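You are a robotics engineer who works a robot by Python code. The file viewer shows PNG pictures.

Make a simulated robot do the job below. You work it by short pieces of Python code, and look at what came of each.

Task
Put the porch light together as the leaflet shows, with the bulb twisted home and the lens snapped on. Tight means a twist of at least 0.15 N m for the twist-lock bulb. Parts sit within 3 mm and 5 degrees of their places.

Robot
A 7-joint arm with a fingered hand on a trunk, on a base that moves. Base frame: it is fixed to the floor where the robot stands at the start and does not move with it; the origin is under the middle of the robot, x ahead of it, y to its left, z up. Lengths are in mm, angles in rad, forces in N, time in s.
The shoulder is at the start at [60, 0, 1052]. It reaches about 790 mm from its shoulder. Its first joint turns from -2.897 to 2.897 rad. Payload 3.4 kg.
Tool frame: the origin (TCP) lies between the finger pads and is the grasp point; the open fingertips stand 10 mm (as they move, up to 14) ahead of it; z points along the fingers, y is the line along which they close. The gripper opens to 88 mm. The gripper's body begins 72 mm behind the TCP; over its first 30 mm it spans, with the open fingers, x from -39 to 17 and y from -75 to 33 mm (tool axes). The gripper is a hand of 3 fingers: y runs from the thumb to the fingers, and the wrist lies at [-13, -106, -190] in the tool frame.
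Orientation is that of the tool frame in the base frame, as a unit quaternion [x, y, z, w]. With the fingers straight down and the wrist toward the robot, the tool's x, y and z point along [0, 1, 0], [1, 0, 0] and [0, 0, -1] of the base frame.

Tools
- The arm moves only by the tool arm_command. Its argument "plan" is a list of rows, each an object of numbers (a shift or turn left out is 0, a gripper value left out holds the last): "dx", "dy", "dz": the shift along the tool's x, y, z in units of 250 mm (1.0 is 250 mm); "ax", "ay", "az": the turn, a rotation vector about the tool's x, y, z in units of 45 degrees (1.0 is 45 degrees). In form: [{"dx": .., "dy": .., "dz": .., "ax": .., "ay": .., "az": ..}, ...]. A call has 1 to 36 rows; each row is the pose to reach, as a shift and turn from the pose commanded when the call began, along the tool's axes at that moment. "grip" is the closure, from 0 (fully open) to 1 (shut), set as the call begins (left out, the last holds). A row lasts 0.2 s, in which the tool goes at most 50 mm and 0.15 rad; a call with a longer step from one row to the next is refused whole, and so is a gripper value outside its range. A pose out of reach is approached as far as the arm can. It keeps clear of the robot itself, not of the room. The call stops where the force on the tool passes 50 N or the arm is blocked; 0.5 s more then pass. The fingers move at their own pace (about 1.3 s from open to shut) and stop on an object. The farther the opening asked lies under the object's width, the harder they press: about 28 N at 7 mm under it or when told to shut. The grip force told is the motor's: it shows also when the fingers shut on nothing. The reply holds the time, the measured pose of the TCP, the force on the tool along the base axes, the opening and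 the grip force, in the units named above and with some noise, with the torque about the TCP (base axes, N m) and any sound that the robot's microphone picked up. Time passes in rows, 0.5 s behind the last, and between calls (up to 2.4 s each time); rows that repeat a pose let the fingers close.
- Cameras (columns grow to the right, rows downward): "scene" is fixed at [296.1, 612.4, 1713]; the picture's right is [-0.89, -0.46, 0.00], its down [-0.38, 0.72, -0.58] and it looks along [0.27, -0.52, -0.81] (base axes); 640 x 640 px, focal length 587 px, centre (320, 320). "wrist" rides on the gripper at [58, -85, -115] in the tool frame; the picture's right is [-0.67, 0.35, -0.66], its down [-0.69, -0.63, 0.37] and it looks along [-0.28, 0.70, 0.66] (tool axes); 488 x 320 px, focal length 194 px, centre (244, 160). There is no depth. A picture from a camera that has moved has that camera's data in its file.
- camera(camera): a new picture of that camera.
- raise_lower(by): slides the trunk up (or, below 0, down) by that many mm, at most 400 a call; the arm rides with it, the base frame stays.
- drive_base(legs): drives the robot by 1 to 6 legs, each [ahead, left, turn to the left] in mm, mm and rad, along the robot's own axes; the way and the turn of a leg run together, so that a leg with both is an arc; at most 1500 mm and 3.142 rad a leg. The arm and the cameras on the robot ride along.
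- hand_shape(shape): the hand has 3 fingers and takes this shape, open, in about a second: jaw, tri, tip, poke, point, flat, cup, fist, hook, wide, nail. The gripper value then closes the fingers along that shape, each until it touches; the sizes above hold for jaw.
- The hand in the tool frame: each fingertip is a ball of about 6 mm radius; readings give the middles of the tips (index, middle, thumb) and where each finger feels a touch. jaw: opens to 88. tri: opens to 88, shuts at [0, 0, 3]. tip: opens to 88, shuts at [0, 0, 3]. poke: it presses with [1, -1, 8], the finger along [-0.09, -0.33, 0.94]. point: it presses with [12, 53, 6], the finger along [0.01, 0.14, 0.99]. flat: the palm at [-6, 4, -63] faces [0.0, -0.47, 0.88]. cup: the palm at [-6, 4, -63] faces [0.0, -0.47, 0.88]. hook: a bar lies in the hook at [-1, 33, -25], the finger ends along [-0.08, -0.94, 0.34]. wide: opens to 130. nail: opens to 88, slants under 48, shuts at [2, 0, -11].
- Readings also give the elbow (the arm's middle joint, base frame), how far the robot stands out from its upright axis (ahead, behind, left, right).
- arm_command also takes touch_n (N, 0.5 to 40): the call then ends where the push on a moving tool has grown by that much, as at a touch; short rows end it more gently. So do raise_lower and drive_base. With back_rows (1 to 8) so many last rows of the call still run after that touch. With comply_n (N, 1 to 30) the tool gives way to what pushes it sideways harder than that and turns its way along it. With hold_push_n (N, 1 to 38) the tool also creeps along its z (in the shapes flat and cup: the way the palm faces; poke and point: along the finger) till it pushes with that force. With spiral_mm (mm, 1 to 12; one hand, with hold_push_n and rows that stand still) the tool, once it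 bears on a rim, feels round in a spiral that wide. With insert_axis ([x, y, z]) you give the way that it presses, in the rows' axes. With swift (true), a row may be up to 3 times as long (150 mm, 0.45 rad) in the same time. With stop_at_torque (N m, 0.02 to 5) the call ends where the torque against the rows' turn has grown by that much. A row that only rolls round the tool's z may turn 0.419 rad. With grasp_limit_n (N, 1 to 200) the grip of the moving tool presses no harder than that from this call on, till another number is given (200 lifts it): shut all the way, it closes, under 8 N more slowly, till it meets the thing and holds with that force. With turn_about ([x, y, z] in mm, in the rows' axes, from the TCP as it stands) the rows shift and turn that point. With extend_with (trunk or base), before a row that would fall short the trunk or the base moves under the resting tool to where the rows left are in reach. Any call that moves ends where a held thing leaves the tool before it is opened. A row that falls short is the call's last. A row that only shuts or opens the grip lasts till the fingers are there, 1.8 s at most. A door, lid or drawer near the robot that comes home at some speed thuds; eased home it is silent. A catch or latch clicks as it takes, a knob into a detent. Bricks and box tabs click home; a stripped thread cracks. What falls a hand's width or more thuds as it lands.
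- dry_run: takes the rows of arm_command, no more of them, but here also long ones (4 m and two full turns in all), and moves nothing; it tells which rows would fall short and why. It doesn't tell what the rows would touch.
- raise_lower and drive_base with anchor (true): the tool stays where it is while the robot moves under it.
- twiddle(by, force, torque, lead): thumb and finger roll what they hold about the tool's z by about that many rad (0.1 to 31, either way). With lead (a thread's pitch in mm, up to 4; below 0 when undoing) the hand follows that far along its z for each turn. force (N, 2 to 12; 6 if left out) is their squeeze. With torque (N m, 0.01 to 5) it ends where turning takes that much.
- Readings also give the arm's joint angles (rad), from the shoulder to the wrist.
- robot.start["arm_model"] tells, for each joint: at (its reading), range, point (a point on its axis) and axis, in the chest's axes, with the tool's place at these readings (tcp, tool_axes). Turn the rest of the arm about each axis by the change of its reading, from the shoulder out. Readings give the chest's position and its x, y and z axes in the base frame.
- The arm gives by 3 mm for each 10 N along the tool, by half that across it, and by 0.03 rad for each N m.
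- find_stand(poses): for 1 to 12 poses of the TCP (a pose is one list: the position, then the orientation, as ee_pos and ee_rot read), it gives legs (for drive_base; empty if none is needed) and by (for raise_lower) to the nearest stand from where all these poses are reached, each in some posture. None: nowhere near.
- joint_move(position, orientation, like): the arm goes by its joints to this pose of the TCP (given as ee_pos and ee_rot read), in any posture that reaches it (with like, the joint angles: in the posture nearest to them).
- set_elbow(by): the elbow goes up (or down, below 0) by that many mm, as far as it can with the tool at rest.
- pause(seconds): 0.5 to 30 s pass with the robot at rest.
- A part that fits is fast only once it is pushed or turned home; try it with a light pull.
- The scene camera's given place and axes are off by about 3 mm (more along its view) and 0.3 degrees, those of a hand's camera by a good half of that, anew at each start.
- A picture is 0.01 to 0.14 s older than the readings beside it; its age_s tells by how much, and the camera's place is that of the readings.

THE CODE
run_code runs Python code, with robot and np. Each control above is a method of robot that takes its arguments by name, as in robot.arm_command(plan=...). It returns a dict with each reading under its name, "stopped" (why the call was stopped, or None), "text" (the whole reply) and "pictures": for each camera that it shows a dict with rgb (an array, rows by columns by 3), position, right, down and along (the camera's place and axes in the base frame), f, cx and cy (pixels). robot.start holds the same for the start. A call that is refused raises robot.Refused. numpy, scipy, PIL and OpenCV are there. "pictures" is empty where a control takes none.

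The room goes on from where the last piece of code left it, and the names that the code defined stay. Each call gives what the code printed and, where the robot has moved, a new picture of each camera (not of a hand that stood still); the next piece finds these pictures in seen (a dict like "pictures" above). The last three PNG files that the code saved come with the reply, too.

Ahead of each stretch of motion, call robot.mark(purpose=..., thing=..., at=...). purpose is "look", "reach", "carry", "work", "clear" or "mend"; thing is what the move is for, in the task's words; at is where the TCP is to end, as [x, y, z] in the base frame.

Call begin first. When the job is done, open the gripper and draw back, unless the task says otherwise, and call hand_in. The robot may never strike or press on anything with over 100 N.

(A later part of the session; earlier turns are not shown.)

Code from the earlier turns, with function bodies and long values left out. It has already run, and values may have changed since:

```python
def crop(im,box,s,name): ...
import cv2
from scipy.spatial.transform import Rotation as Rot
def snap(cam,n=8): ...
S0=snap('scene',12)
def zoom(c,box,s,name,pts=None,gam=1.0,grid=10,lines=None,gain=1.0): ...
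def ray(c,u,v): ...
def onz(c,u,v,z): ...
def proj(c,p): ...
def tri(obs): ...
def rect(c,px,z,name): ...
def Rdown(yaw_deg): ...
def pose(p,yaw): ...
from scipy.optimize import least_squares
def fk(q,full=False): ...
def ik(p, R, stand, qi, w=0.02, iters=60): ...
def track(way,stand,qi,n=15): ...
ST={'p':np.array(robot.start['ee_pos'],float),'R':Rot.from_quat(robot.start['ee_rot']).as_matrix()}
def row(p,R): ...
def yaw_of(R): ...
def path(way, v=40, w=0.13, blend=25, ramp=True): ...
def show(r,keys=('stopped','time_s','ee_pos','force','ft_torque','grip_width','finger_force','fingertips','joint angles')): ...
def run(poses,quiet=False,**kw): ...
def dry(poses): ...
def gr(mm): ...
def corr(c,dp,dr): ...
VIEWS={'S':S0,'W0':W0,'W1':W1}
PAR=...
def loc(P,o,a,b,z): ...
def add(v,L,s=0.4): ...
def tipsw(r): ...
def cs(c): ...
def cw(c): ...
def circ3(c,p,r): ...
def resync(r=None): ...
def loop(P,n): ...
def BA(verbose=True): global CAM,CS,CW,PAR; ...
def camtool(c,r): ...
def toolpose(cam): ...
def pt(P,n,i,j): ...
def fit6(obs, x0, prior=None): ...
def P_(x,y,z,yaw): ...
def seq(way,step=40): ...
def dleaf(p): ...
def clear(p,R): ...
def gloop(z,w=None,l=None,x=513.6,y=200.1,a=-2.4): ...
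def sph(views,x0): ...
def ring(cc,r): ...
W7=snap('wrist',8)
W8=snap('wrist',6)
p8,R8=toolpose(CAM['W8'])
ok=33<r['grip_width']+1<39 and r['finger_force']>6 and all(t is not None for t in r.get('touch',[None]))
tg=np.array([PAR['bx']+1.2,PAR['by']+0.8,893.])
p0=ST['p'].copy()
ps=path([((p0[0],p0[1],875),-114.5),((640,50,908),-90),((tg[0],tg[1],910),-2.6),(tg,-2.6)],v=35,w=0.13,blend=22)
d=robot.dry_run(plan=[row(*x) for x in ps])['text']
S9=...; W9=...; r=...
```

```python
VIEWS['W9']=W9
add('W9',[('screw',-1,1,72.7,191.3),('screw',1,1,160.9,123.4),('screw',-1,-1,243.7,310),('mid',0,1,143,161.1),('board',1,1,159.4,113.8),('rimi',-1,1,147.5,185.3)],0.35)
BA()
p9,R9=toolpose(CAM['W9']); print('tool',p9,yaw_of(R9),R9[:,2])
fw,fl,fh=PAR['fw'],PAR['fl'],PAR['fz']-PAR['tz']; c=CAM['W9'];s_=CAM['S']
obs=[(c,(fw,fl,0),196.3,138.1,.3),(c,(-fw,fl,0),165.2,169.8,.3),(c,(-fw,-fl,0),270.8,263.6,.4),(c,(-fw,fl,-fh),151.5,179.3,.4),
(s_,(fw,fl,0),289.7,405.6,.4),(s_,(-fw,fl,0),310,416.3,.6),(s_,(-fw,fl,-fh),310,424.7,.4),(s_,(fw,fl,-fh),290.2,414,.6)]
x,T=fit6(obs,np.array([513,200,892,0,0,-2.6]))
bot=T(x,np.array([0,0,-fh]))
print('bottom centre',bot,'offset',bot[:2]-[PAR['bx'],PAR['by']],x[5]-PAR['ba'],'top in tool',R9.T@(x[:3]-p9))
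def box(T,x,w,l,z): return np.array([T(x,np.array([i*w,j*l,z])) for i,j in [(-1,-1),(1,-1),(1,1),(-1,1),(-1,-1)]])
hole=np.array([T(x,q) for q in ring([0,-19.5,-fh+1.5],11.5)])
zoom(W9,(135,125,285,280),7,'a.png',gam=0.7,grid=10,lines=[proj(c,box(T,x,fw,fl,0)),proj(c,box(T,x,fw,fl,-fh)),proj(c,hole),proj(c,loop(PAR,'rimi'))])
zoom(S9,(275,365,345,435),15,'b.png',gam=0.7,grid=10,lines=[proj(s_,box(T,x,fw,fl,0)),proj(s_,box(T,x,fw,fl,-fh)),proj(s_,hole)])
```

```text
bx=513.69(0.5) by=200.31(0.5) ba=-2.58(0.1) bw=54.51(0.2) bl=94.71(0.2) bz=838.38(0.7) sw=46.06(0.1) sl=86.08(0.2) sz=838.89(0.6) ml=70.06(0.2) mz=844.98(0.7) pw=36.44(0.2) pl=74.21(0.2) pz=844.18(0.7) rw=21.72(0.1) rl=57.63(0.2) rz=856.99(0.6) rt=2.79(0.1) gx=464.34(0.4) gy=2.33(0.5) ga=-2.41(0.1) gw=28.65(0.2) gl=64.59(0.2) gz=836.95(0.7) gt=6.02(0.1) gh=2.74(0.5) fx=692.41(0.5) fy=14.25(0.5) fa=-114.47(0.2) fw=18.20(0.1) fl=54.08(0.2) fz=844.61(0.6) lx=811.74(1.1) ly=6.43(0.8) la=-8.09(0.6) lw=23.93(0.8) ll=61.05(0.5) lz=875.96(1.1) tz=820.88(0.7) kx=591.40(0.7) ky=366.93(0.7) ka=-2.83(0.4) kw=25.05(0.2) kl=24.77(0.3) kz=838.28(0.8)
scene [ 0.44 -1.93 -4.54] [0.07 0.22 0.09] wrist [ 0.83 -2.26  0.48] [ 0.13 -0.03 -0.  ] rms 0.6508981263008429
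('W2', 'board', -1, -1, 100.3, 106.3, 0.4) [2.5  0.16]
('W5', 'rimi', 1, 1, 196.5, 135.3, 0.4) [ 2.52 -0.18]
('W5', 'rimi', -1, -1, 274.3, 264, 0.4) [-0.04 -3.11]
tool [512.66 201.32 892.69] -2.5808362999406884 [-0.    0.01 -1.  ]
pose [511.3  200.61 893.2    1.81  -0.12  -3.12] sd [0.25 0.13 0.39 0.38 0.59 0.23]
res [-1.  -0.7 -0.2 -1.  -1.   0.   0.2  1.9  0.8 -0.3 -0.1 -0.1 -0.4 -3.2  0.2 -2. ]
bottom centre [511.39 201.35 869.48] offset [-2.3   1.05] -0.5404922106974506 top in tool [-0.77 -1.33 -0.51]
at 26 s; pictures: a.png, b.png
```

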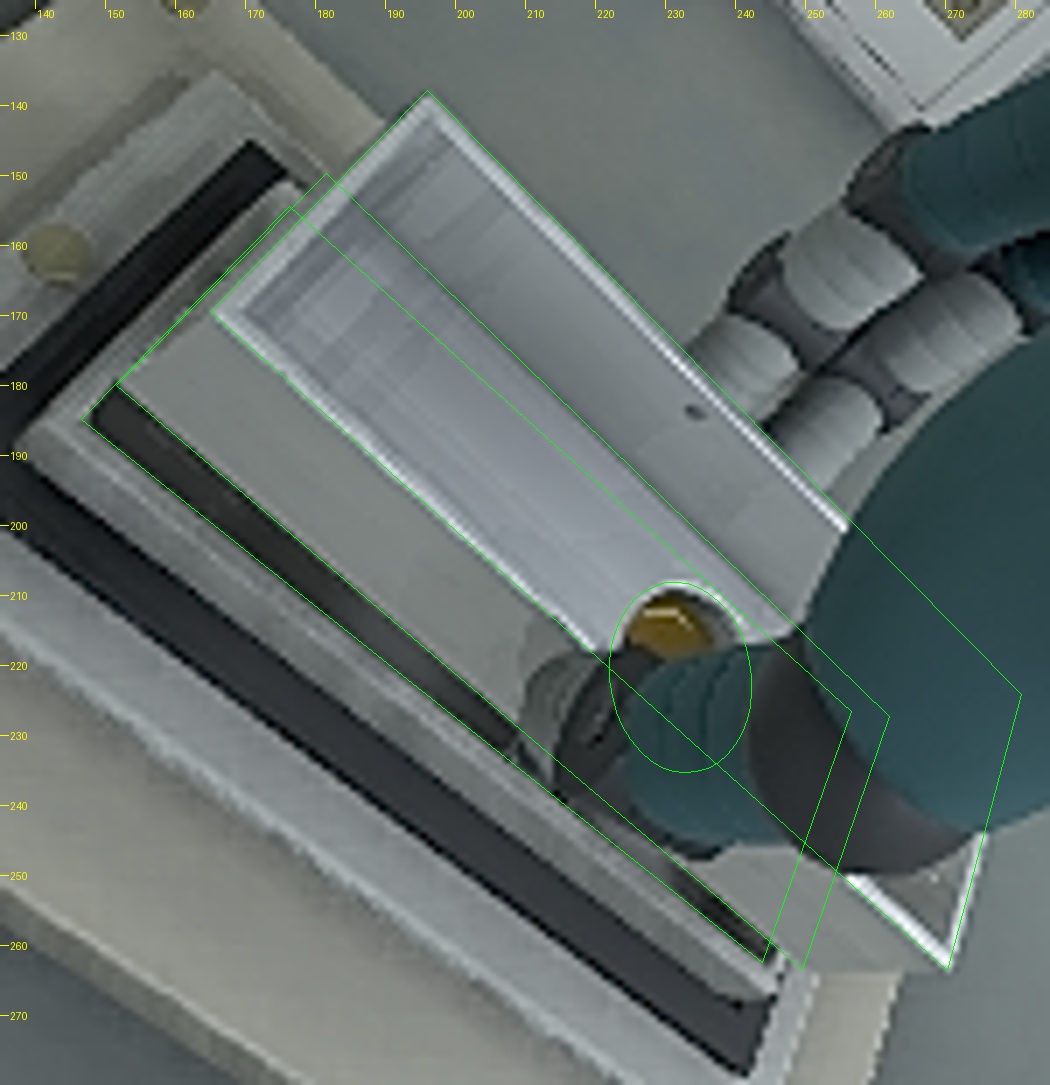

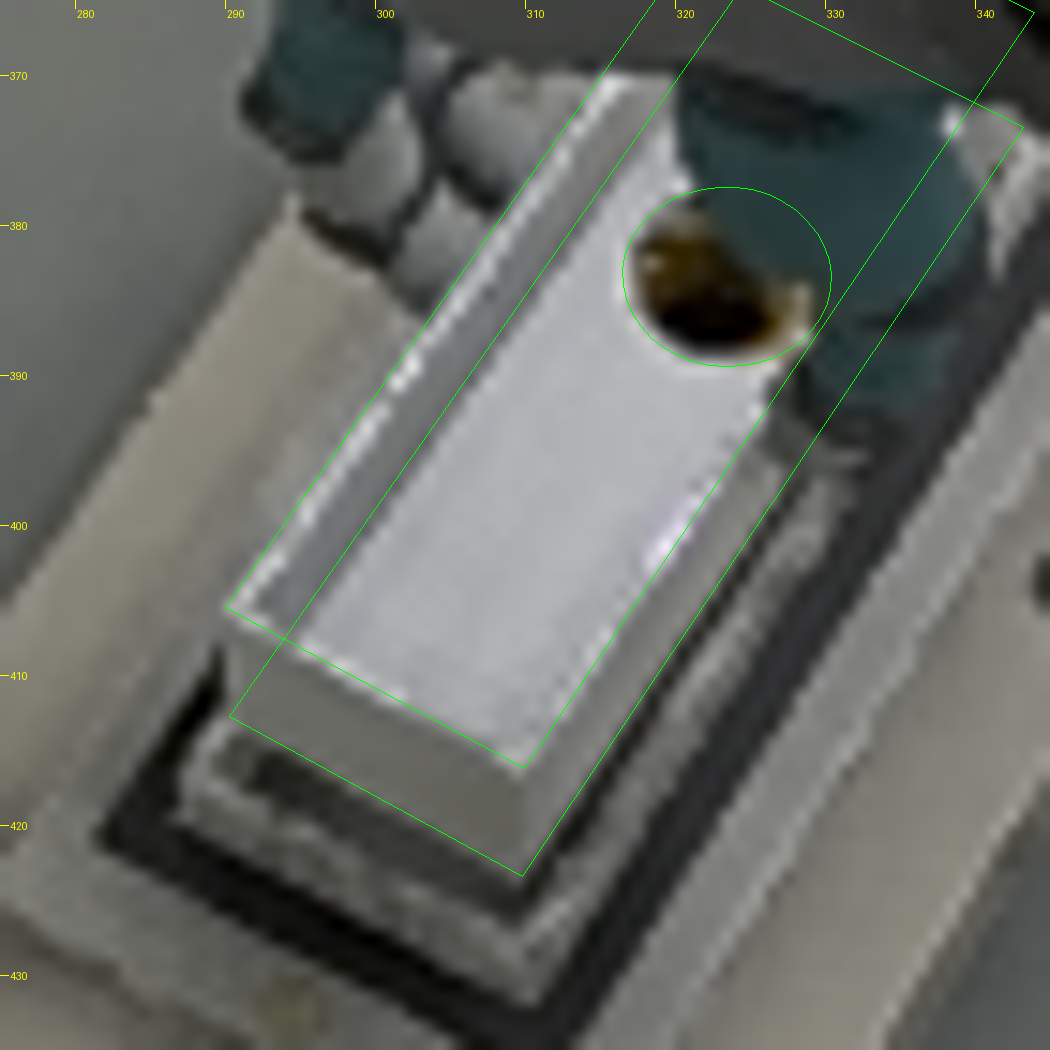

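```python
from scipy.ndimage import map_coordinates
def edgepts(img,a,b,t0=0.05,t1=0.95,n=12,rng=2.5,sign=0,ch=None):
    g=img.mean(2) if ch is None else img@np.array(ch,float)
    a=np.array(a,float);b=np.array(b,float);d=(b-a)/np.linalg.norm(b-a);nn=np.array([-d[1],d[0]]);out=[]
    s=np.arange(-rng-1,rng+1.01,0.1)
    for t in np.linspace(t0,t1,n):
        pr=0
        for k in (-1.5,-.75,0,.75,1.5):
            q=a+(b-a)*t+k*d+s[:,None]*nn; pr=pr+map_coordinates(g,[q[:,1]-.5,q[:,0]-.5],order=3,mode='nearest')
        gd=(pr[10:]-pr[:-10])/5; ss=s[5:-5]; sc=np.abs(gd) if sign==0 else gd*sign
        i=np.argmax(np.where(np.abs(ss)<=rng,sc,-1e9)); out.append(a+(b-a)*t+ss[i]*nn)
    return np.array(out)
def fitedges(E,x0,prior,Tfun):
    def f(x):
        o=[]
        for cam,la,lb,pts,sg in E:
            A_,B_=proj(cam,np.array([Tfun(x,la),Tfun(x,lb)])); d=(B_-A_)/np.linalg.norm(B_-A_)
            o.append(((pts-A_)@np.array([-d[1],d[0]]))/(sg*np.sqrt(len(pts)/2)))
        return o
    s=least_squares(lambda x:np.r_[np.concatenate(f(x)),(x-x0)/prior],x0,loss='soft_l1'); sd=np.sqrt(np.diag(np.linalg.pinv(s.jac.T@s.jac)))
    print('x',s.x,'\nsd',sd); print('edge res px',[round(float(o.mean()*e[4]*np.sqrt(len(o)/2)),2) for o,e in zip(f(s.x),E)]); return s.x
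def Tbox(x,l): return x[:3]+Rot.from_euler('xyz',x[3:6],degrees=True).apply(np.array(l,float)*x[6:9])
def E_(cam,img,x,la,lb,t0,t1,sign=0,rng=2.0,sg=0.25,n=10,ch=None):
    A_,B_=proj(cam,np.array([Tbox(x,la),Tbox(x,lb)])); return (cam,la,lb,edgepts(img,A_,B_,t0,t1,n,rng,sign,ch),sg)
# resting reflector: sizes
x8=np.array([PAR['fx'],PAR['fy'],PAR['fz'],0,0,PAR['fa'],fw,fl,fh]); c8=CAM['W8'];c7=CAM['W7']
E8=[]
for cam,img in ((c8,W8['rgb']),(c7,W7['rgb'])):
    E8+=[E_(cam,img,x8,(-1,1,0),(1,1,0),.1,.9,1),E_(cam,img,x8,(1,1,0),(1,-1,0),.05,.5,1),E_(cam,img,x8,(-1,-1,0),(-1,1,0),.55,.95,1),E_(cam,img,x8,(-1,-1,-1),(-1,1,-1),.55,.9,1),E_(cam,img,x8,(-1,-1,0),(-1,1,0),.02,.05,1,n=2),E_(cam,img,x8,(1,-1,0),(-1,-1,0),.78,.93,1,n=3)]
E8+=[E_(s_,S0['rgb'],x8,*e) for e in [((-1,1,0),(1,1,0),.1,.9,1),((1,1,0),(1,-1,0),.1,.9,1),((1,-1,0),(-1,-1,0),.1,.9,1),((-1,-1,0),(-1,1,0),.1,.9,1),((-1,-1,-1),(-1,1,-1),.1,.9,1)]]
x8=fitedges(E8,x8,np.array([2,2,2,.01,.01,2,1,1,3]),Tbox)
x9=np.r_[x,x8[6:]]
E9=[E_(c,W9['rgb'],x9,*e) for e in [((-1,1,0),(1,1,0),.1,.9,1),((1,1,0),(1,-1,0),.05,.35,1),((-1,-1,0),(-1,1,0),.6,.95,1),((-1,-1,-1),(-1,1,-1),.55,.93,1),((-1,-1,-1),(-1,1,-1),.07,.2,1),((-1,-1,0),(-1,1,0),.03,.13,1),((1,-1,0),(-1,-1,0),.55,.93,1)]]
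E9+=[E_(s_,S9['rgb'],x9,*e) for e in [((-1,1,0),(1,1,0),.1,.9,1),((1,1,0),(1,-1,0),.05,.4,1),((-1,1,-1),(1,1,-1),.1,.8,1),((-1,-1,-1),(-1,1,-1),.6,.95,1)]]
x9=fitedges(E9,x9,np.array([3,3,3,5,5,3,.05,.05,.1]),Tbox)
zoom(W9,(135,125,285,280),7,'a.png',gam=0.7,grid=10,pts=np.vstack([e[3] for e in E9[:7]]),lines=[proj(c,box(Tbox,x9,1,1,0)),proj(c,box(Tbox,x9,1,1,-1))])
zoom(S9,(275,365,345,435),15,'b.png',gam=0.7,grid=10,pts=np.vstack([e[3] for e in E9[7:]]),lines=[proj(s_,box(Tbox,x9,1,1,0)),proj(s_,box(Tbox,x9,1,1,-1))])
print('bottom',Tbox(x9,(0,0,-1)),'base',PAR['bx'],PAR['by'],PAR['ba'])
```

```text
x [ 692.28   14.47  844.33    0.      0.   -114.49   18.05   54.13   23.88] 
sd [0.17 0.13 0.25 0.01 0.01 0.1  0.09 0.12 0.34]
edge res px [0.02, -0.13, 0.28, 0.2, 0.1, 0.05, 0.04, 0.28, -0.22, -0.29, -0.06, 0.07, -0.22, -0.26, -0.27, -0.16, -0.01]
x [511.2  200.58 893.11   1.09  -0.57  -3.47  18.06  54.13  23.9 ] 
sd [0.18 0.15 0.29 0.29 0.31 0.18 0.05 0.05 0.1 ]
edge res px [0.06, -0.12, -0.02, 0.06, 0.15, 0.01, -0.03, -0.18, 0.08, -0.33, -0.24]
bottom [511.46 201.02 869.22] base 513.6914251693269 200.30648552185178 -2.5838235913431498
at 26 s; pictures: a.png, b.png
```

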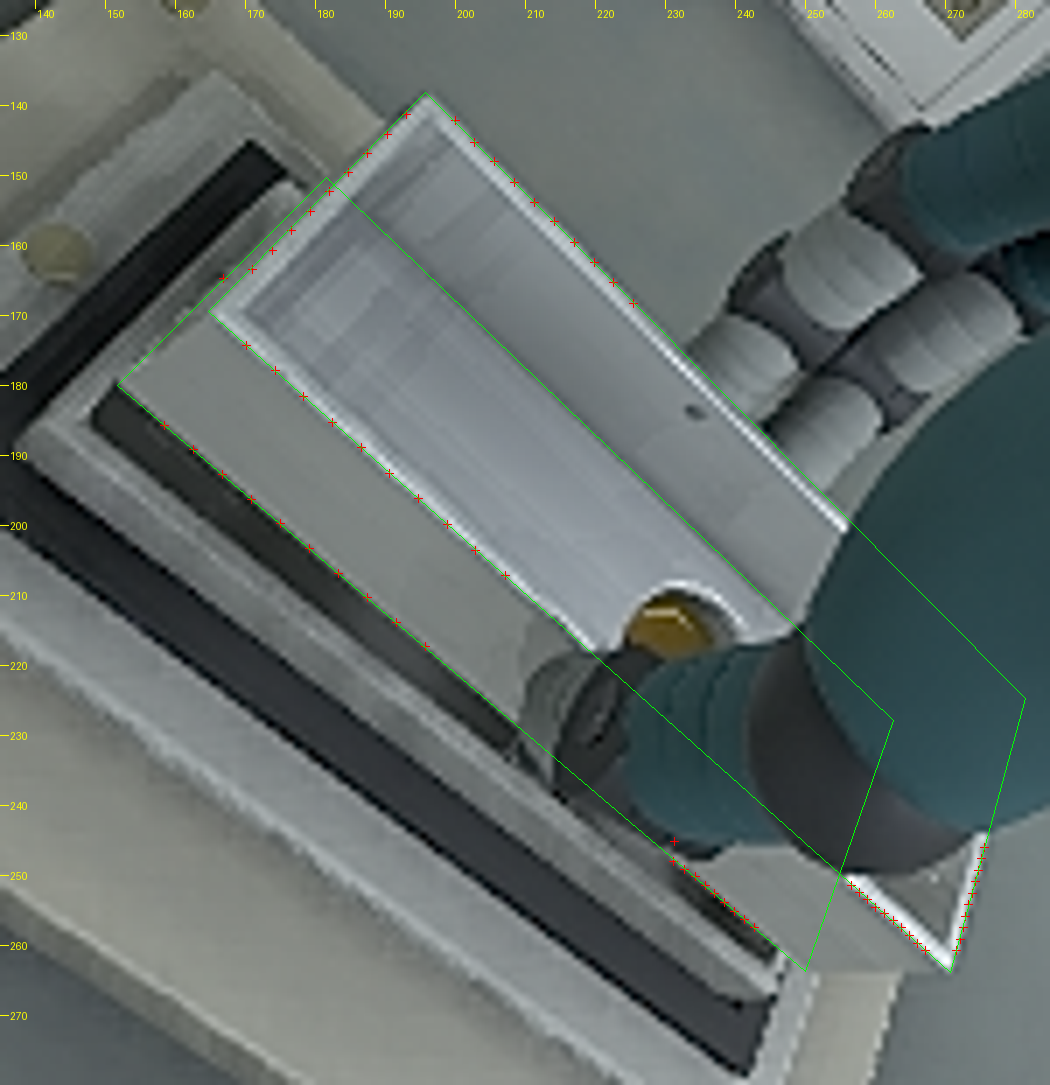

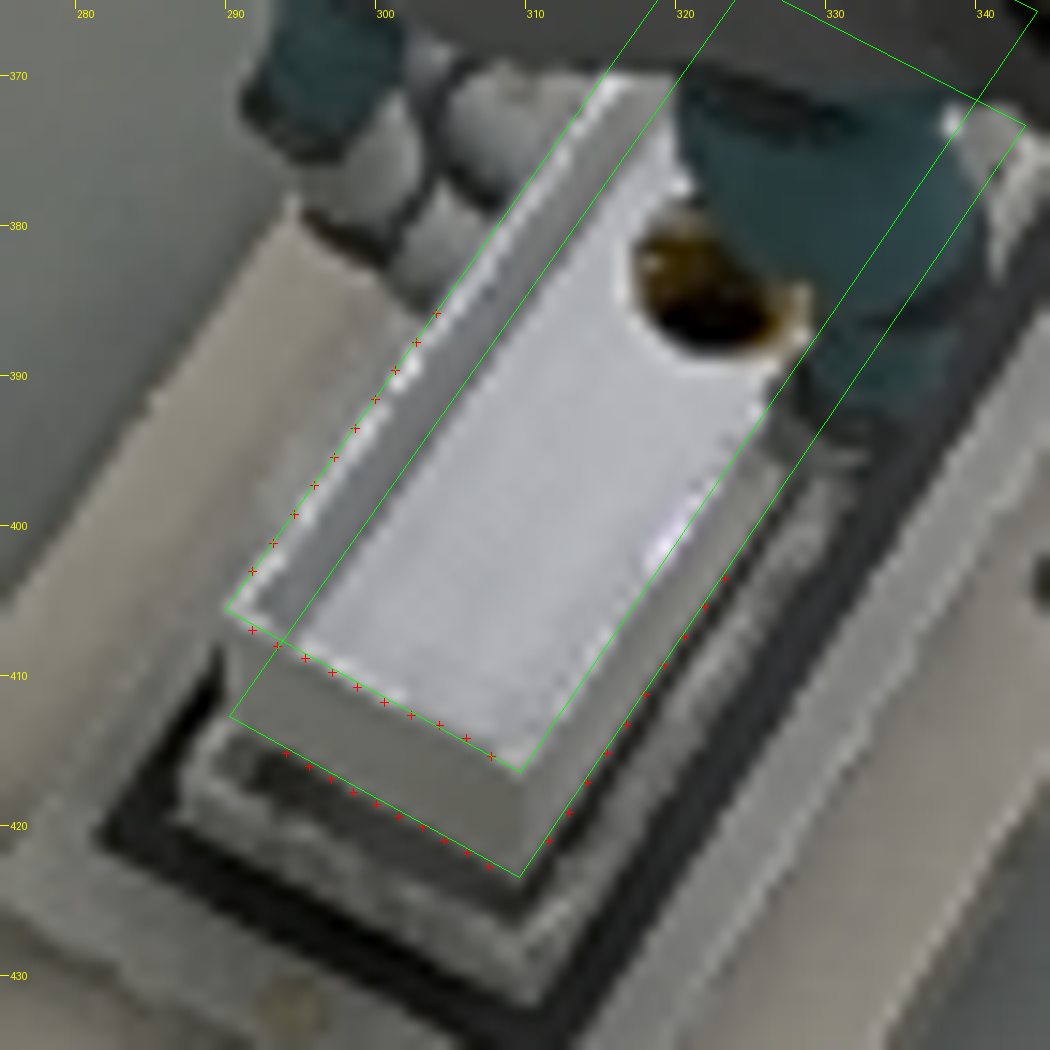

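```python
def aligned(ptool,Rtool,Robj,pref,ptarget,yaw):
    dR=Rot.from_euler('z',yaw,degrees=True).as_matrix()@Robj.T
    return np.array(ptarget)+dR@(ptool-pref),dR@Rtool
ST['p']=p9.copy();ST['R']=R9.copy()
Ro=Rot.from_euler('xyz',x9[3:6]*[0.9,0.5,1],degrees=True).as_matrix(); bot=Tbox(x9,(0,0,-1))
pa,Ra=aligned(p9,R9,Ro,bot,[PAR['bx']-0.1,PAR['by'],bot[2]],PAR['ba']-0.1); print(pa,yaw_of(Ra),Ra[:,2])
dz=bot[2]-PAR['pz']; print(dz)
robot.mark(purpose='carry',thing='reflector',at=(pa-[0,0,dz]).tolist())
ps=[(pa-[0,0,d],Ra) for d in (1.5,4,7,10,13,16,19,22,24,25.5,27)]
r=run(ps,touch_n=4)
W10=snap('wrist',8);S10=snap('scene',8)
zoom(W10,(90,100,300,320),5,'a.png',gam=0.7,grid=10)
zoom(S10,(260,335,380,455),9,'b.png',gam=0.7,grid=10)
```

```text
[514.92 201.02 892.68] -1.807128501277565 [-0.01 -0.01 -1.  ]
25.03847056888776
time_s: 27.3
ee_pos: [516.9, 199.8, 883.3]
ee_rot: [0.72, 0.694, -0.01, 0.004]
force: [-0.2, 0.9, -0.3]
ft_torque: [-0.04, 0.0, 0.0]
grip_width: 30.2
finger_force: 9.6
shape: jaw
fingertips: [[4.8, 20.0, 2.8], [-10.6, 20.5, 2.9], [-0.1, -23.9, 3.4]]
touch: [[5.0, 16.2, 3.4], [-9.4, 16.2, 2.4], [0.0, -19.7, 2.5]]
joint angles: [-0.215, 0.204, 0.522, 2.318, 1.806, -0.541, -1.25]
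elbow: [267.3, 34.5, 1302.3]
joints allow a turn about the tool's z of: [5.411, -4.363]
trunk travel left (down, up): [-525.0, 65.0]
robot x, y, heading: [129.2, 1.4, 0.003]
stands out: [437.0, 259.0, 283.0, 238.0]
chest position: [129.9, 0.5, 1051.4]
chest axes: [[1.0, 0.0, 0.0004], [0.0, 1.0, -0.0009], [-0.0004, 0.0009, 1.0]]
stopped in row 6: the force on the tool changed by as much as was asked; the commanded pose now lies on the row's line, as far along as the tool got
yaw -2.11 z axis [-0.0088, -0.0196, -0.9998]
at 27 s; pictures: scene, wrist, a.png, b.png
```

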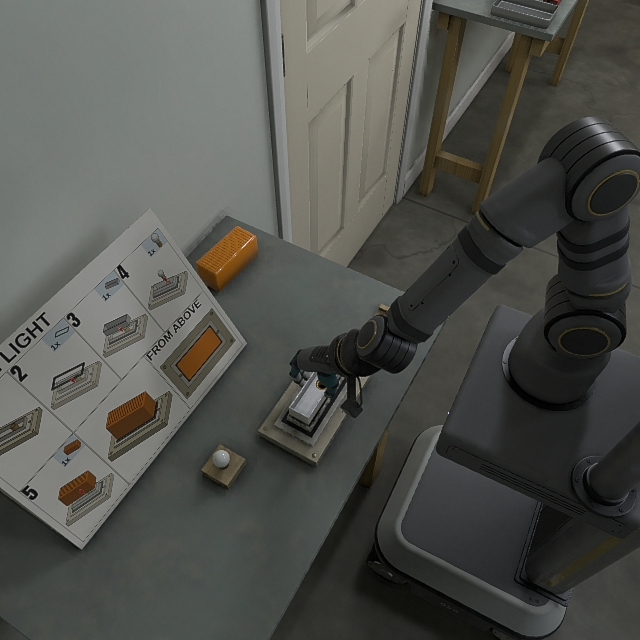

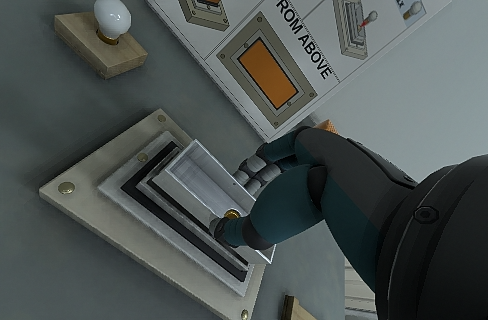

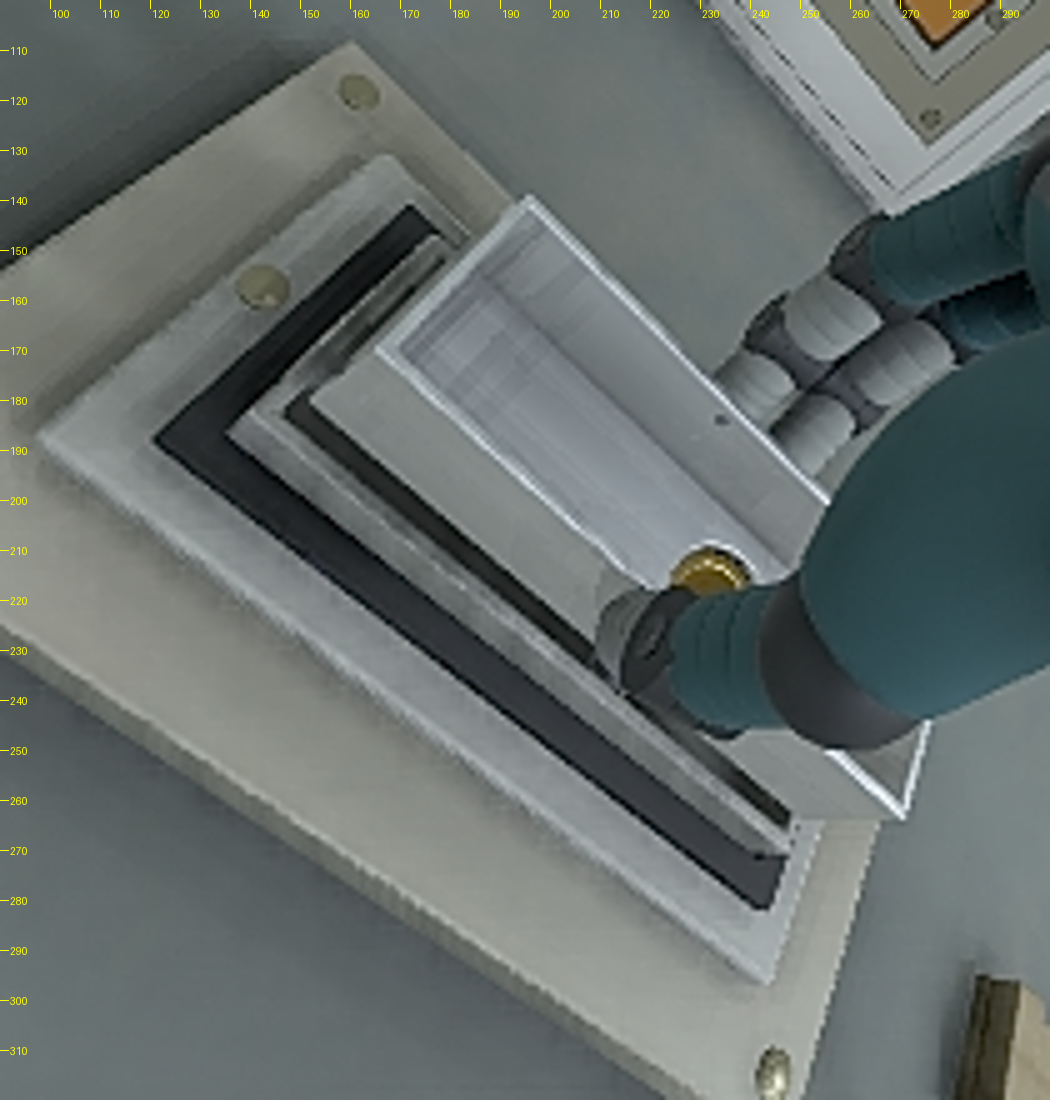

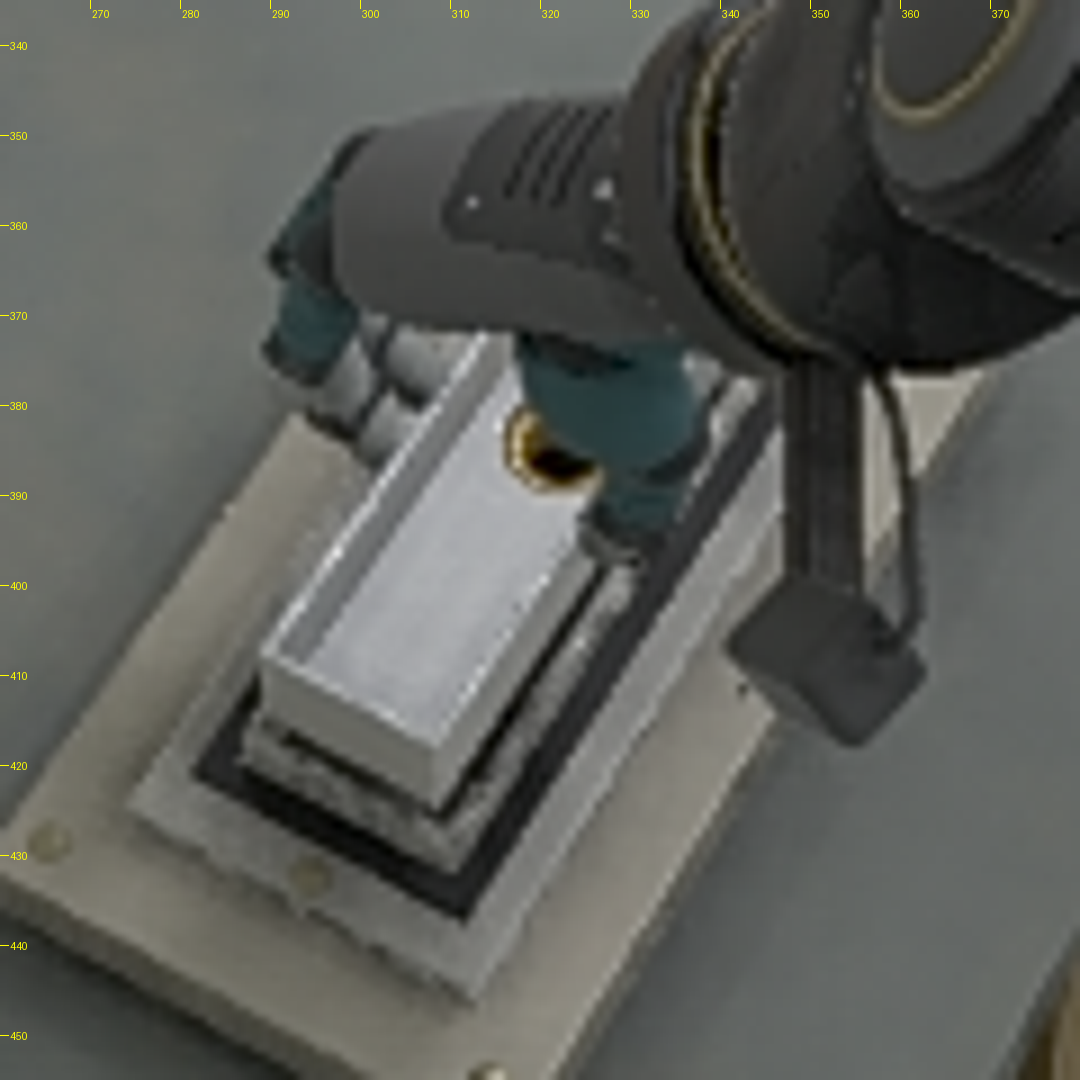

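```python
def blob(img,uv,rad):
    # centre of a screw head (darker / more yellow than its ground) by edge ellipse
    g=img.mean(2)-1.5*(img[...,0]-img[...,2]); P=[]
    for t in np.linspace(0,2*np.pi,36,endpoint=False):
        s=np.arange(0.4*rad,1.6*rad,0.1);q=np.array(uv)+s[:,None]*[np.cos(t),np.sin(t)]
        pr=map_coordinates(g,[q[:,1]-.5,q[:,0]-.5],order=3,mode='nearest');gd=pr[10:]-pr[:-10];P.append(q[5:-5][np.argmax(gd)])
    return np.array(cv2.fitEllipse(np.float32(P))[0])
def locate(c0,obs,verbose=True):
    # refine a wrist camera pose on known base points
    def f(x):
        cc=corr(c0,x[:3],x[3:]); return np.r_[np.ravel([(proj(cc,pt(PAR,n,i,j))[0]-[u,v])/s for n,i,j,u,v,s in obs]),x[:3]/0.9,x[3:]/0.002]
    s=least_squares(f,np.zeros(6),x_scale=[1,1,1,.002,.002,.002]); print('cam fix',s.x[:3],np.degrees(s.x[3:]),'res',np.round(s.fun[:-6],1)); return corr(c0,s.x[:3],s.x[3:])
def autoloc(W,which=(('screw',-1,1),('screw',1,1),('screw',-1,-1),('mid',0,1))):
    c0=cw(W);obs=[]
    for n,i,j in which:
        P=pt(PAR,n,i,j);uv=proj(c0,P)[0];rad=4.2*c0['f']/((P-c0['position'])@c0['along'])
        if not(3<uv[0]<485 and 3<uv[1]<316): continue
        b=blob(W['rgb'],uv,rad);b=blob(W['rgb'],b,rad);obs.append((n,i,j,*b,0.3)); print(n,i,j,uv,b)
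    return locate(c0,obs)
_=autoloc(W9); print(toolpose(_)[0],p9)
c=autoloc(W10); p10,R10=toolpose(c); print('tool',p10,yaw_of(R10),R10[:,2])
def carry(x,pA,RA,pB,RB):
    y=x.copy(); y[:3]=pB+RB@RA.T@(x[:3]-pA); y[3:6]=Rot.from_matrix(RB@RA.T@Rot.from_euler('xyz',x[3:6],degrees=True).as_matrix()).as_euler('xyz',degrees=True); return y
x10=carry(x9,p9,R9,p10,R10); print('pred',x10)
EW=[((-1,1,0),(1,1,0),.1,.9,1),((1,1,0),(1,-1,0),.05,.35,1),((-1,-1,0),(-1,1,0),.6,.95,1),((-1,-1,-1),(-1,1,-1),.55,.93,1),((-1,-1,-1),(-1,1,-1),.07,.17,1),((-1,-1,0),(-1,1,0),.03,.13,1),((1,-1,0),(-1,-1,0),.55,.93,1)]
ES=[((-1,1,0),(1,1,0),.1,.9,1),((1,1,0),(1,-1,0),.05,.4,1),((-1,1,-1),(1,1,-1),.1,.8,1),((-1,-1,-1),(-1,1,-1),.6,.95,1)]
E=[E_(c,W10['rgb'],x10,*e) for e in EW]+[E_(s_,S10['rgb'],x10,*e) for e in ES]
x10=fitedges(E,x10,np.array([3,3,3,5,5,3,.05,.05,.1]),Tbox)
print('bottom',Tbox(x10,(0,0,-1)),'base',PAR['bx'],PAR['by'],PAR['ba'])
zoom(W10,(125,125,285,290),7,'a.png',gam=0.7,grid=10,pts=np.vstack([e[3] for e in E[:7]]),lines=[proj(c,box(Tbox,x10,1,1,-1)),proj(c,loop(PAR,'rimi'))])
```

```text
screw -1 1 [ 70.55 191.12] [ 72.38 190.59]
screw 1 1 [159.27 123.58] [160.85 123.63]
screw -1 -1 [241.98 309.87] [243.76 309.2 ]
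mid 0 1 [141.32 161.07] [143.2  161.27]
cam fix [-1.15  0.22 -0.15] [-0.01 -0.05  0.06] res [ 1.3  0.9 -0.7 -0.6 -0.8  0.8 -0.7 -1.3]
[512.34 200.94 892.91] [512.66 201.32 892.69]
screw -1 1 [ 64.36 187.03] [ 66.32 187.53]
screw 1 1 [160.99 117.24] [161.75 118.5 ]
screw -1 -1 [244.68 315.1 ] [244.77 315.19]
mid 0 1 [141.61 156.34] [142.61 157.43]
cam fix [-0.08 -0.53 -1.11] [ 0.08 -0.04 -0.04] res [-0.1  0.8  0.  -0.7  0.1 -0.1 -0.  -0.6]
tool [516.22 200.23 884.2 ] -2.1262084343450973 [-0.01 -0.02 -1.  ]
pred [514.77 199.48 884.64  -0.3   -0.34  -2.99  18.06  54.13  23.9 ]
x [514.53 199.74 884.68  -0.85  -0.43  -3.21  18.06  54.13  23.9 ] 
sd [0.2  0.21 0.36 0.32 0.32 0.19 0.05 0.05 0.1 ]
edge res px [-0.03, 0.01, -0.05, 0.1, 0.03, 0.04, -0.01, -0.07, 0.06, -0.2, -0.27]
bottom [514.69 199.38 860.78] base 513.6914251693269 200.30648552185178 -2.5838235913431498
at 27 s; pictures: a.png
```

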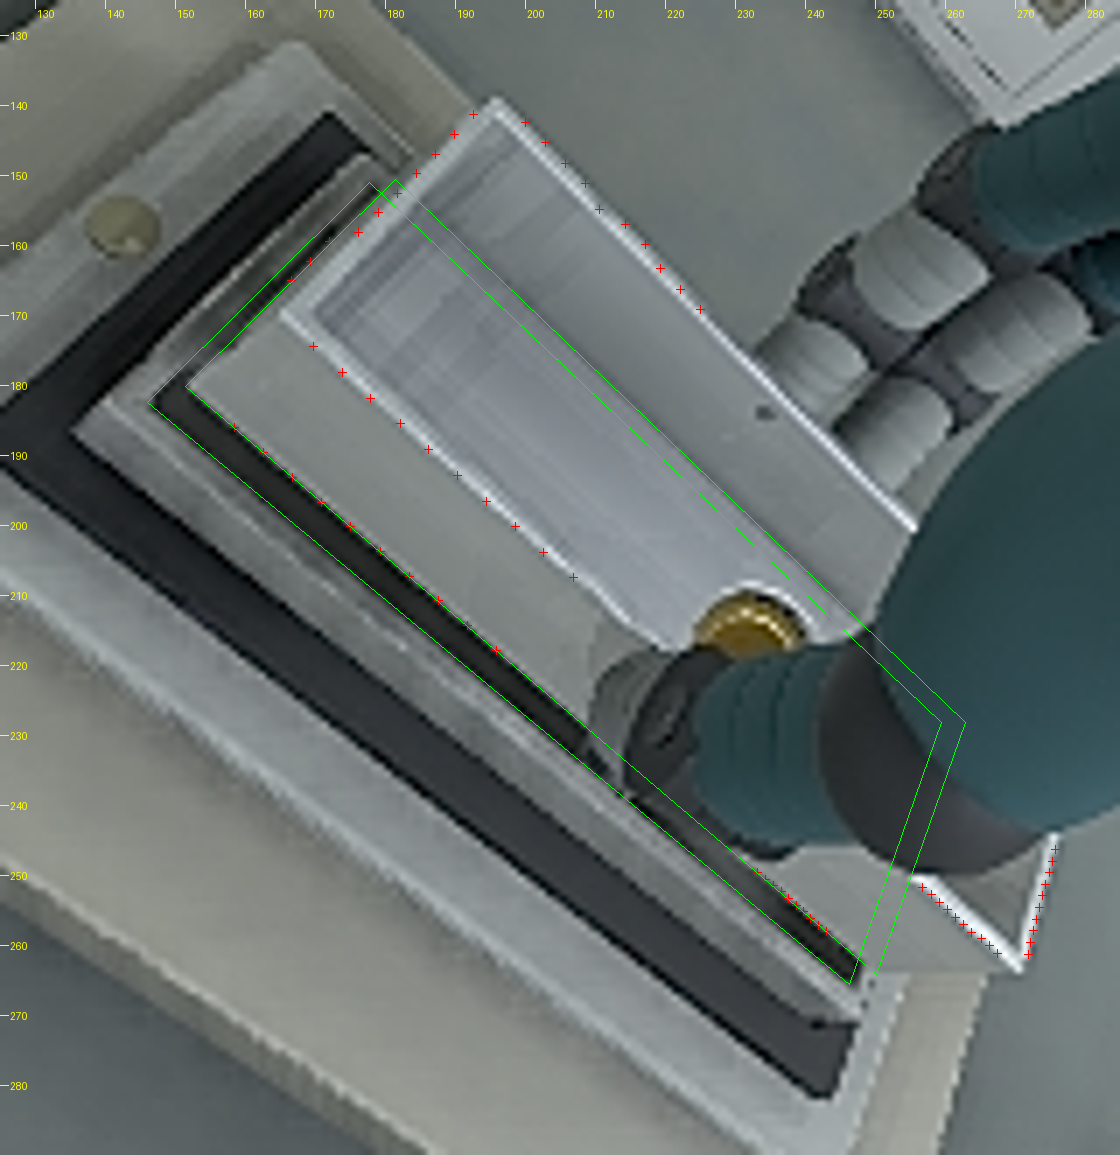

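```python
ST['p']=p10.copy();ST['R']=R10.copy()
Ro=Rot.from_euler('xyz',x10[3:6]*[0.7,0.3,1],degrees=True).as_matrix(); bot=Tbox(x10,(0,0,-1))
pa,Ra=aligned(p10,R10,Ro,bot,[PAR['bx']-0.15,PAR['by'],bot[2]],PAR['ba']-0.1); print(pa,yaw_of(Ra),Ra[:,2])
dz=bot[2]-PAR['pz']; print(dz)
robot.mark(purpose='carry',thing='reflector',at=(pa-[0,0,dz]).tolist())
ps=[(pa-[0,0,d],Ra) for d in (0.5,2,4,6.5,9,12,14.5,16.5,18,19.5)]
r=run(ps,touch_n=5)
W11=snap('wrist',8);S11=snap('scene',8)
c=autoloc(W11); p11,R11=toolpose(c); print('tool',p11,yaw_of(R11),R11[:,2])
x11=carry(x10,p10,R10,p11,R11); print('pred',x11,Tbox(x11,(0,0,-1)))
zoom(W11,(100,105,300,305),5.5,'a.png',gam=0.7,grid=10)
zoom(S11,(260,335,380,455),9,'b.png',gam=0.7,grid=10)
```

```text
[515.11 200.93 884.2 ] -1.5942767821306258 [-0.01 -0.01 -1.  ]
16.603786147813025
time_s: 30.0
ee_pos: [514.9, 201.3, 867.5]
ee_rot: [0.715, 0.699, -0.004, 0.0]
force: [0.5, -0.7, 2.9]
ft_torque: [0.0, 0.01, 0.01]
grip_width: 29.8
finger_force: 9.4
shape: jaw
fingertips: [[4.8, 20.0, 2.8], [-8.9, 19.8, 2.9], [-0.1, -23.9, 3.4]]
touch: [[4.9, 15.9, 3.2], [-9.3, 16.3, 3.2], [0.3, -20.2, 2.4]]
joint angles: [-0.234, 0.257, 0.497, 2.334, 1.662, -0.525, -1.11]
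elbow: [279.3, 38.6, 1295.4]
joints allow a turn about the tool's z of: [5.411, -4.363]
trunk travel left (down, up): [-525.0, 65.0]
robot x, y, heading: [129.2, 1.4, 0.003]
stands out: [436.0, 259.0, 281.0, 238.0]
chest position: [129.8, 0.4, 1051.4]
chest axes: [[1.0, 0.0, 0.0006], [0.0, 1.0, -0.0008], [-0.0006, 0.0008, 1.0]]
stopped in row 10: the force on the tool changed by as much as was asked; the commanded pose now lies on the row's line, as far along as the tool got
yaw -1.30 z axis [-0.0057, -0.0056, -1.0]
screw -1 1 [ 69.88 178.58] [ 72.21 178.99]
screw 1 1 [170.07 109.64] [171.16 110.83]
mid 0 1 [150.85 148.6 ] [152.33 149.9 ]
cam fix [-0.42 -0.46 -0.95] [ 0.09 -0.04 -0.05] res [ 0.2  1.2  0.  -0.5 -0.4 -1.3]
tool [515.36 201.21 867.78] -1.3646615435810927 [-0. -0. -1.]
pred [513.67 200.7  868.25  -0.15  -0.59  -2.46  18.06  54.13  23.9 ] [513.91 200.62 844.35]
at 30 s; pictures: scene, wrist, a.png, b.png
```

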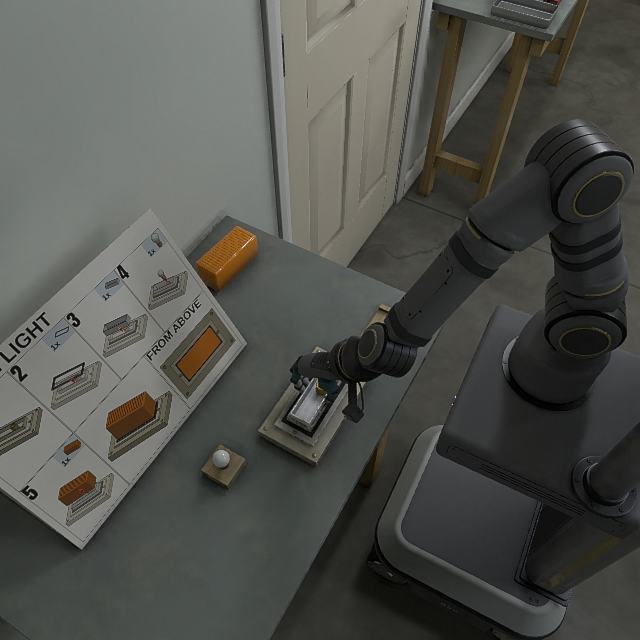

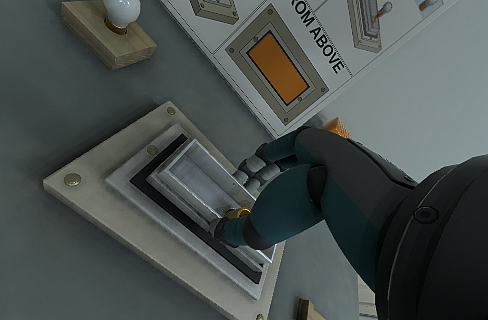

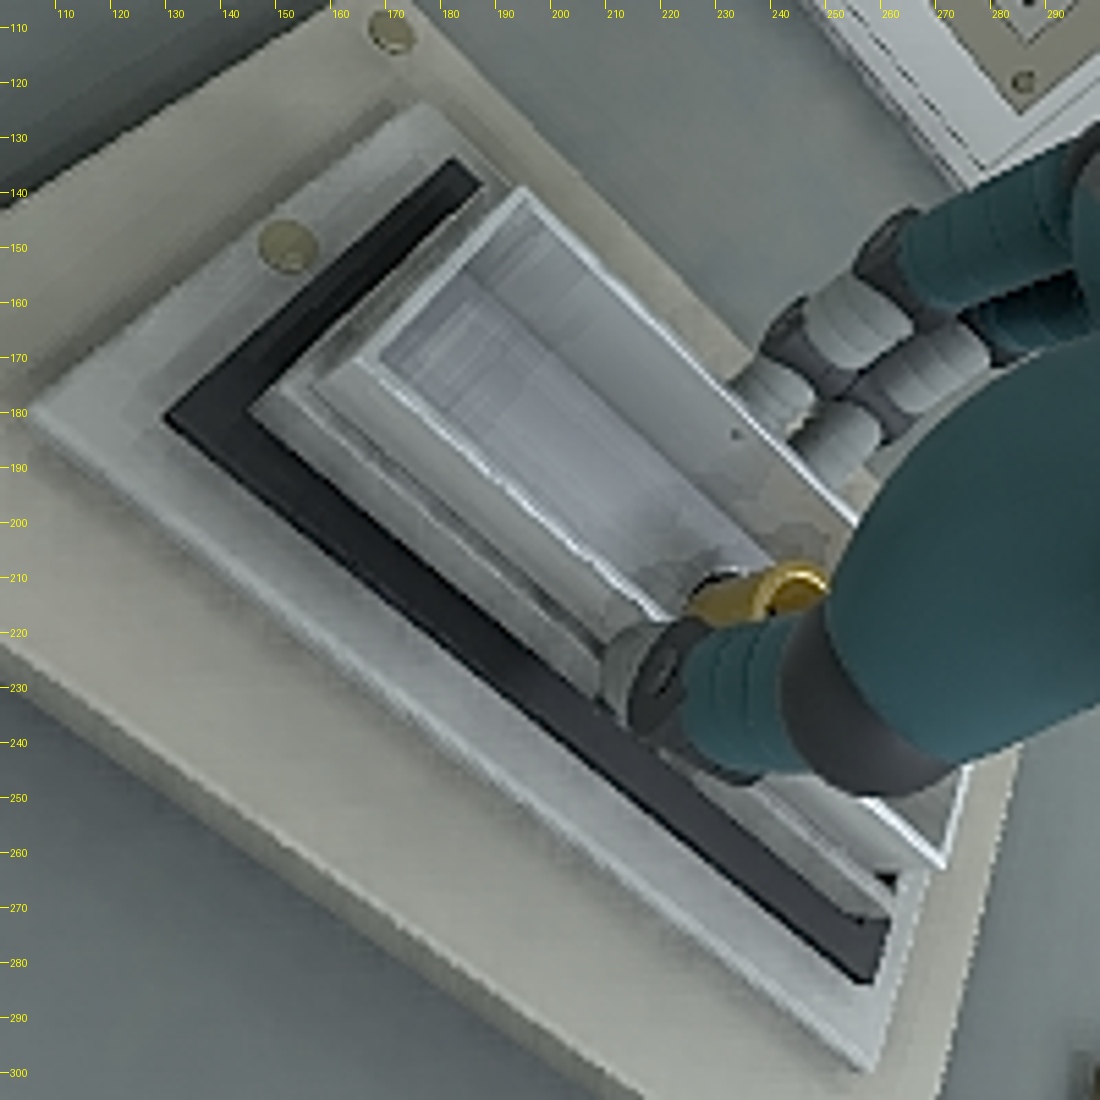

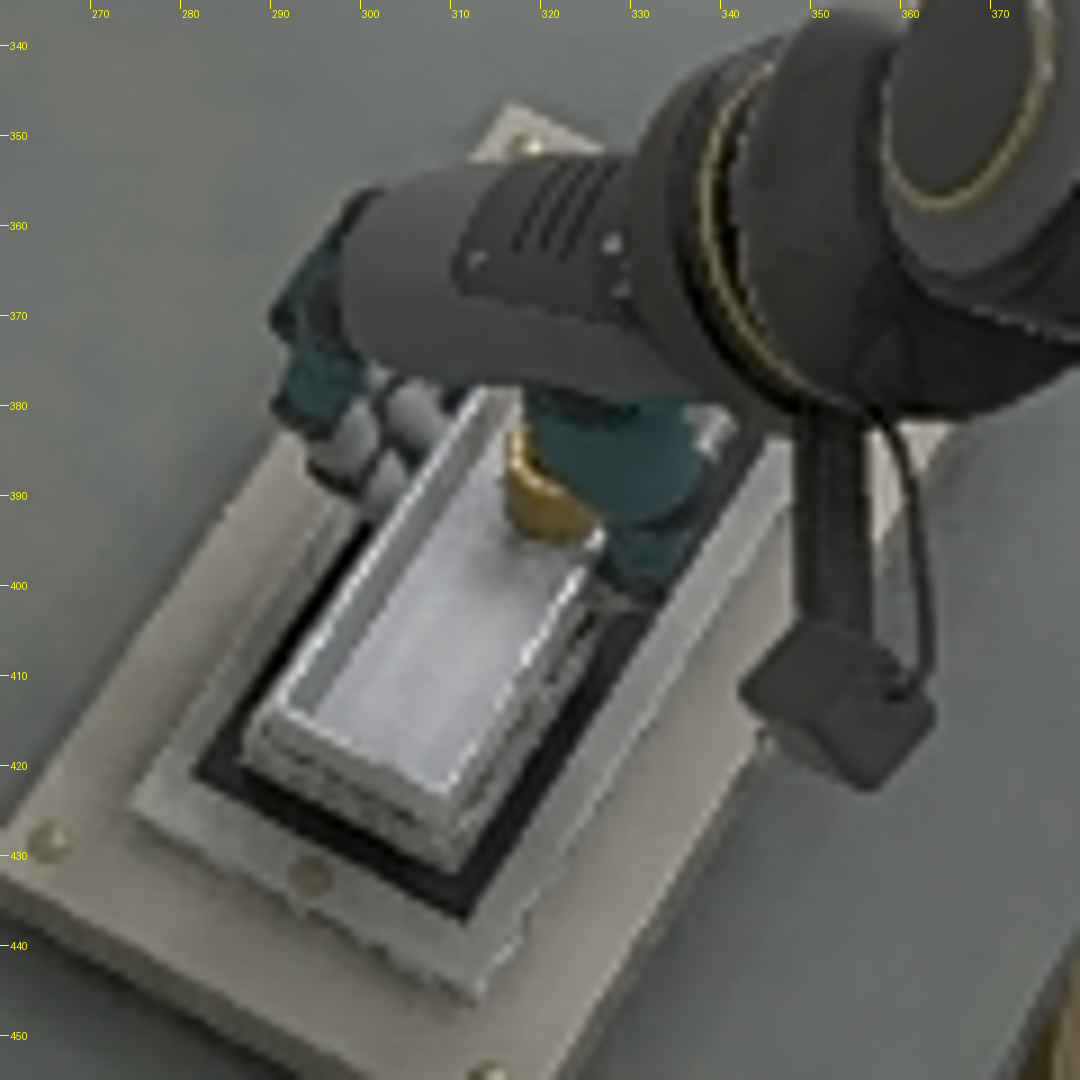

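```python
ST['p']=p11.copy();ST['R']=R11.copy()
BLc=np.array([591.5,367.1,862.0]); SKc=loc(PAR,'b',-0.2,-19.5,863.3); print(SKc)
for y0 in (45,30,15,0):
    way=[(515,201,900,-2),(591,367,905,y0),(591,367,865,y0),(591,367,915,y0),(513,181,915,y0),(513,181,888,y0),(513,181,888,y0-200)]
    ps=seq(way,25); print(y0,len(ps)); dry(ps)
```

```text
[512.61 180.84 863.3 ]
45 15
every row is in reach
fingertips at the last pose, as now bent (base frame): [[496.0, 168.0, 884.0], [490.0, 181.0, 884.0], [534.0, 191.0, 884.0]]
30 15
every row is in reach
fingertips at the last pose, as now bent (base frame): [[494.0, 173.0, 884.0], [491.0, 186.0, 884.0], [536.0, 185.0, 884.0]]
15 14
every row is in reach
fingertips at the last pose, as now bent (base frame): [[492.0, 178.0, 884.0], [493.0, 192.0, 884.0], [536.0, 179.0, 884.0]]
0 14
would fall short: row 14 (row 14: joint 7 at its end (1 is at the shoulder); short by 0.0 mm and 1.641 rad; another posture of the arm reaches the last pose; with extend_with the robot looks for a place from which the rows are in reach)
fingertips at the last pose, as now bent (base frame): [[492.0, 183.0, 884.0], [497.0, 196.0, 884.0], [535.0, 173.0, 884.0]]
at 30 s; pictures: scene, wrist
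```

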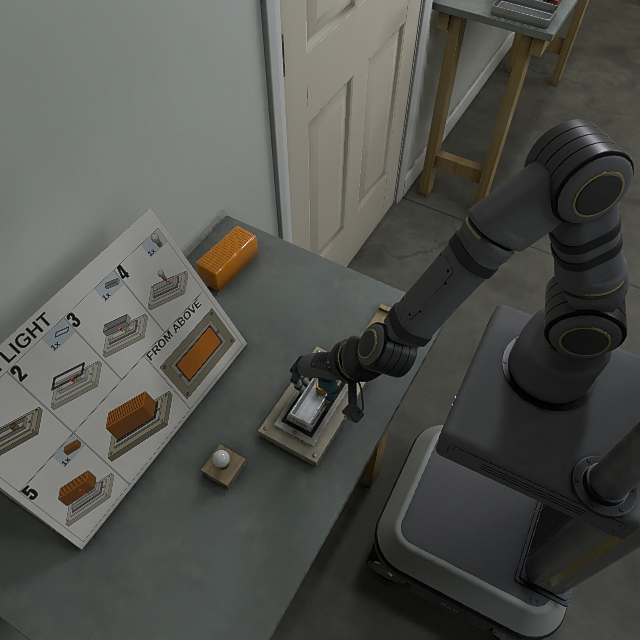

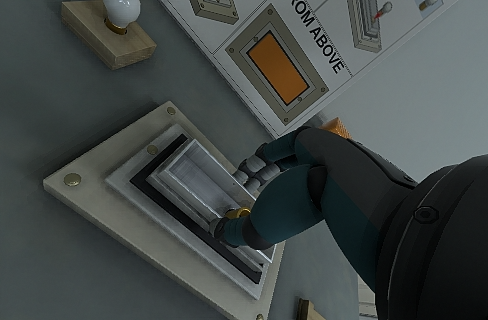

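```python
YB=5.0
robot.mark(purpose='clear',thing='reflector',at=[515,201,895])
r=run([(ST['p'],ST['R'])],grip=gr(47),quiet=True); print(r['grip_width'],r['force'])
tg=BLc+Rdown(YB)@[2.0,0.3,-3.0]; print(tg)
robot.mark(purpose='reach',thing='bulb',at=tg.tolist())
p0=ST['p'].copy()
ps=path([((p0[0],p0[1],902),-1.5),((tg[0],tg[1],905),YB),(tg,YB)],v=32,blend=20)
print(len(ps),np.min([clear(*x) for x in ps],0)); 
d=robot.dry_run(plan=[row(*x) for x in ps])['text']; print(d)
if d.startswith('every row'):
    r=run(ps)
    W12=snap('wrist',8);S12=snap('scene',8)
    zoom(W12,(150,130,300,280),7,'a.png',gam=0.7,grid=10,lines=[circ3(cw(W12),BLc,13),proj(cw(W12),loop(PAR,'k'))])
    zoom(S12,(190,410,280,500),11,'b.png',gam=0.7,grid=10,lines=[circ3(s_,p,5.5) for p in tipsw(r)])
```

```text
46.4 [-1.0, 1.1, 0.0]
[591.62 369.12 865.  ]
10 [295 232 250  70 161]
every row is in reach
fingertips at the last pose, as now bent (base frame): [[619.0, 377.0, 859.0], [621.0, 363.0, 860.0], [560.0, 366.0, 860.0]]
time_s: 33.6
ee_pos: [591.3, 368.1, 862.6]
ee_rot: [0.676, 0.737, -0.004, 0.0]
force: [0.3, 0.1, -1.2]
ft_torque: [0.0, -0.02, -0.01]
grip_width: 47.1
finger_force: 0.1
shape: jaw
fingertips: [[5.3, 29.9, 4.1], [-9.4, 28.9, 3.3], [-0.7, -30.1, 3.4]]
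joint angles: [-0.463, 0.789, 0.541, 1.555, 1.833, -0.785, -1.504]
elbow: [363.8, 106.9, 1214.2]
joints allow a turn about the tool's z of: [1.222, -1.047]
trunk travel left (down, up): [-525.0, 65.0]
robot x, y, heading: [129.2, 1.4, 0.003]
stands out: [519.0, 259.0, 437.0, 238.0]
chest position: [130.2, 0.8, 1051.4]
chest axes: [[1.0, 0.0, 0.0002], [0.0, 1.0, -0.0011], [-0.0002, 0.0011, 1.0]]
yaw 4.94 z axis [-0.0054, -0.0059, -1.0]
at 34 s; pictures: scene, wrist, a.png, b.png
```

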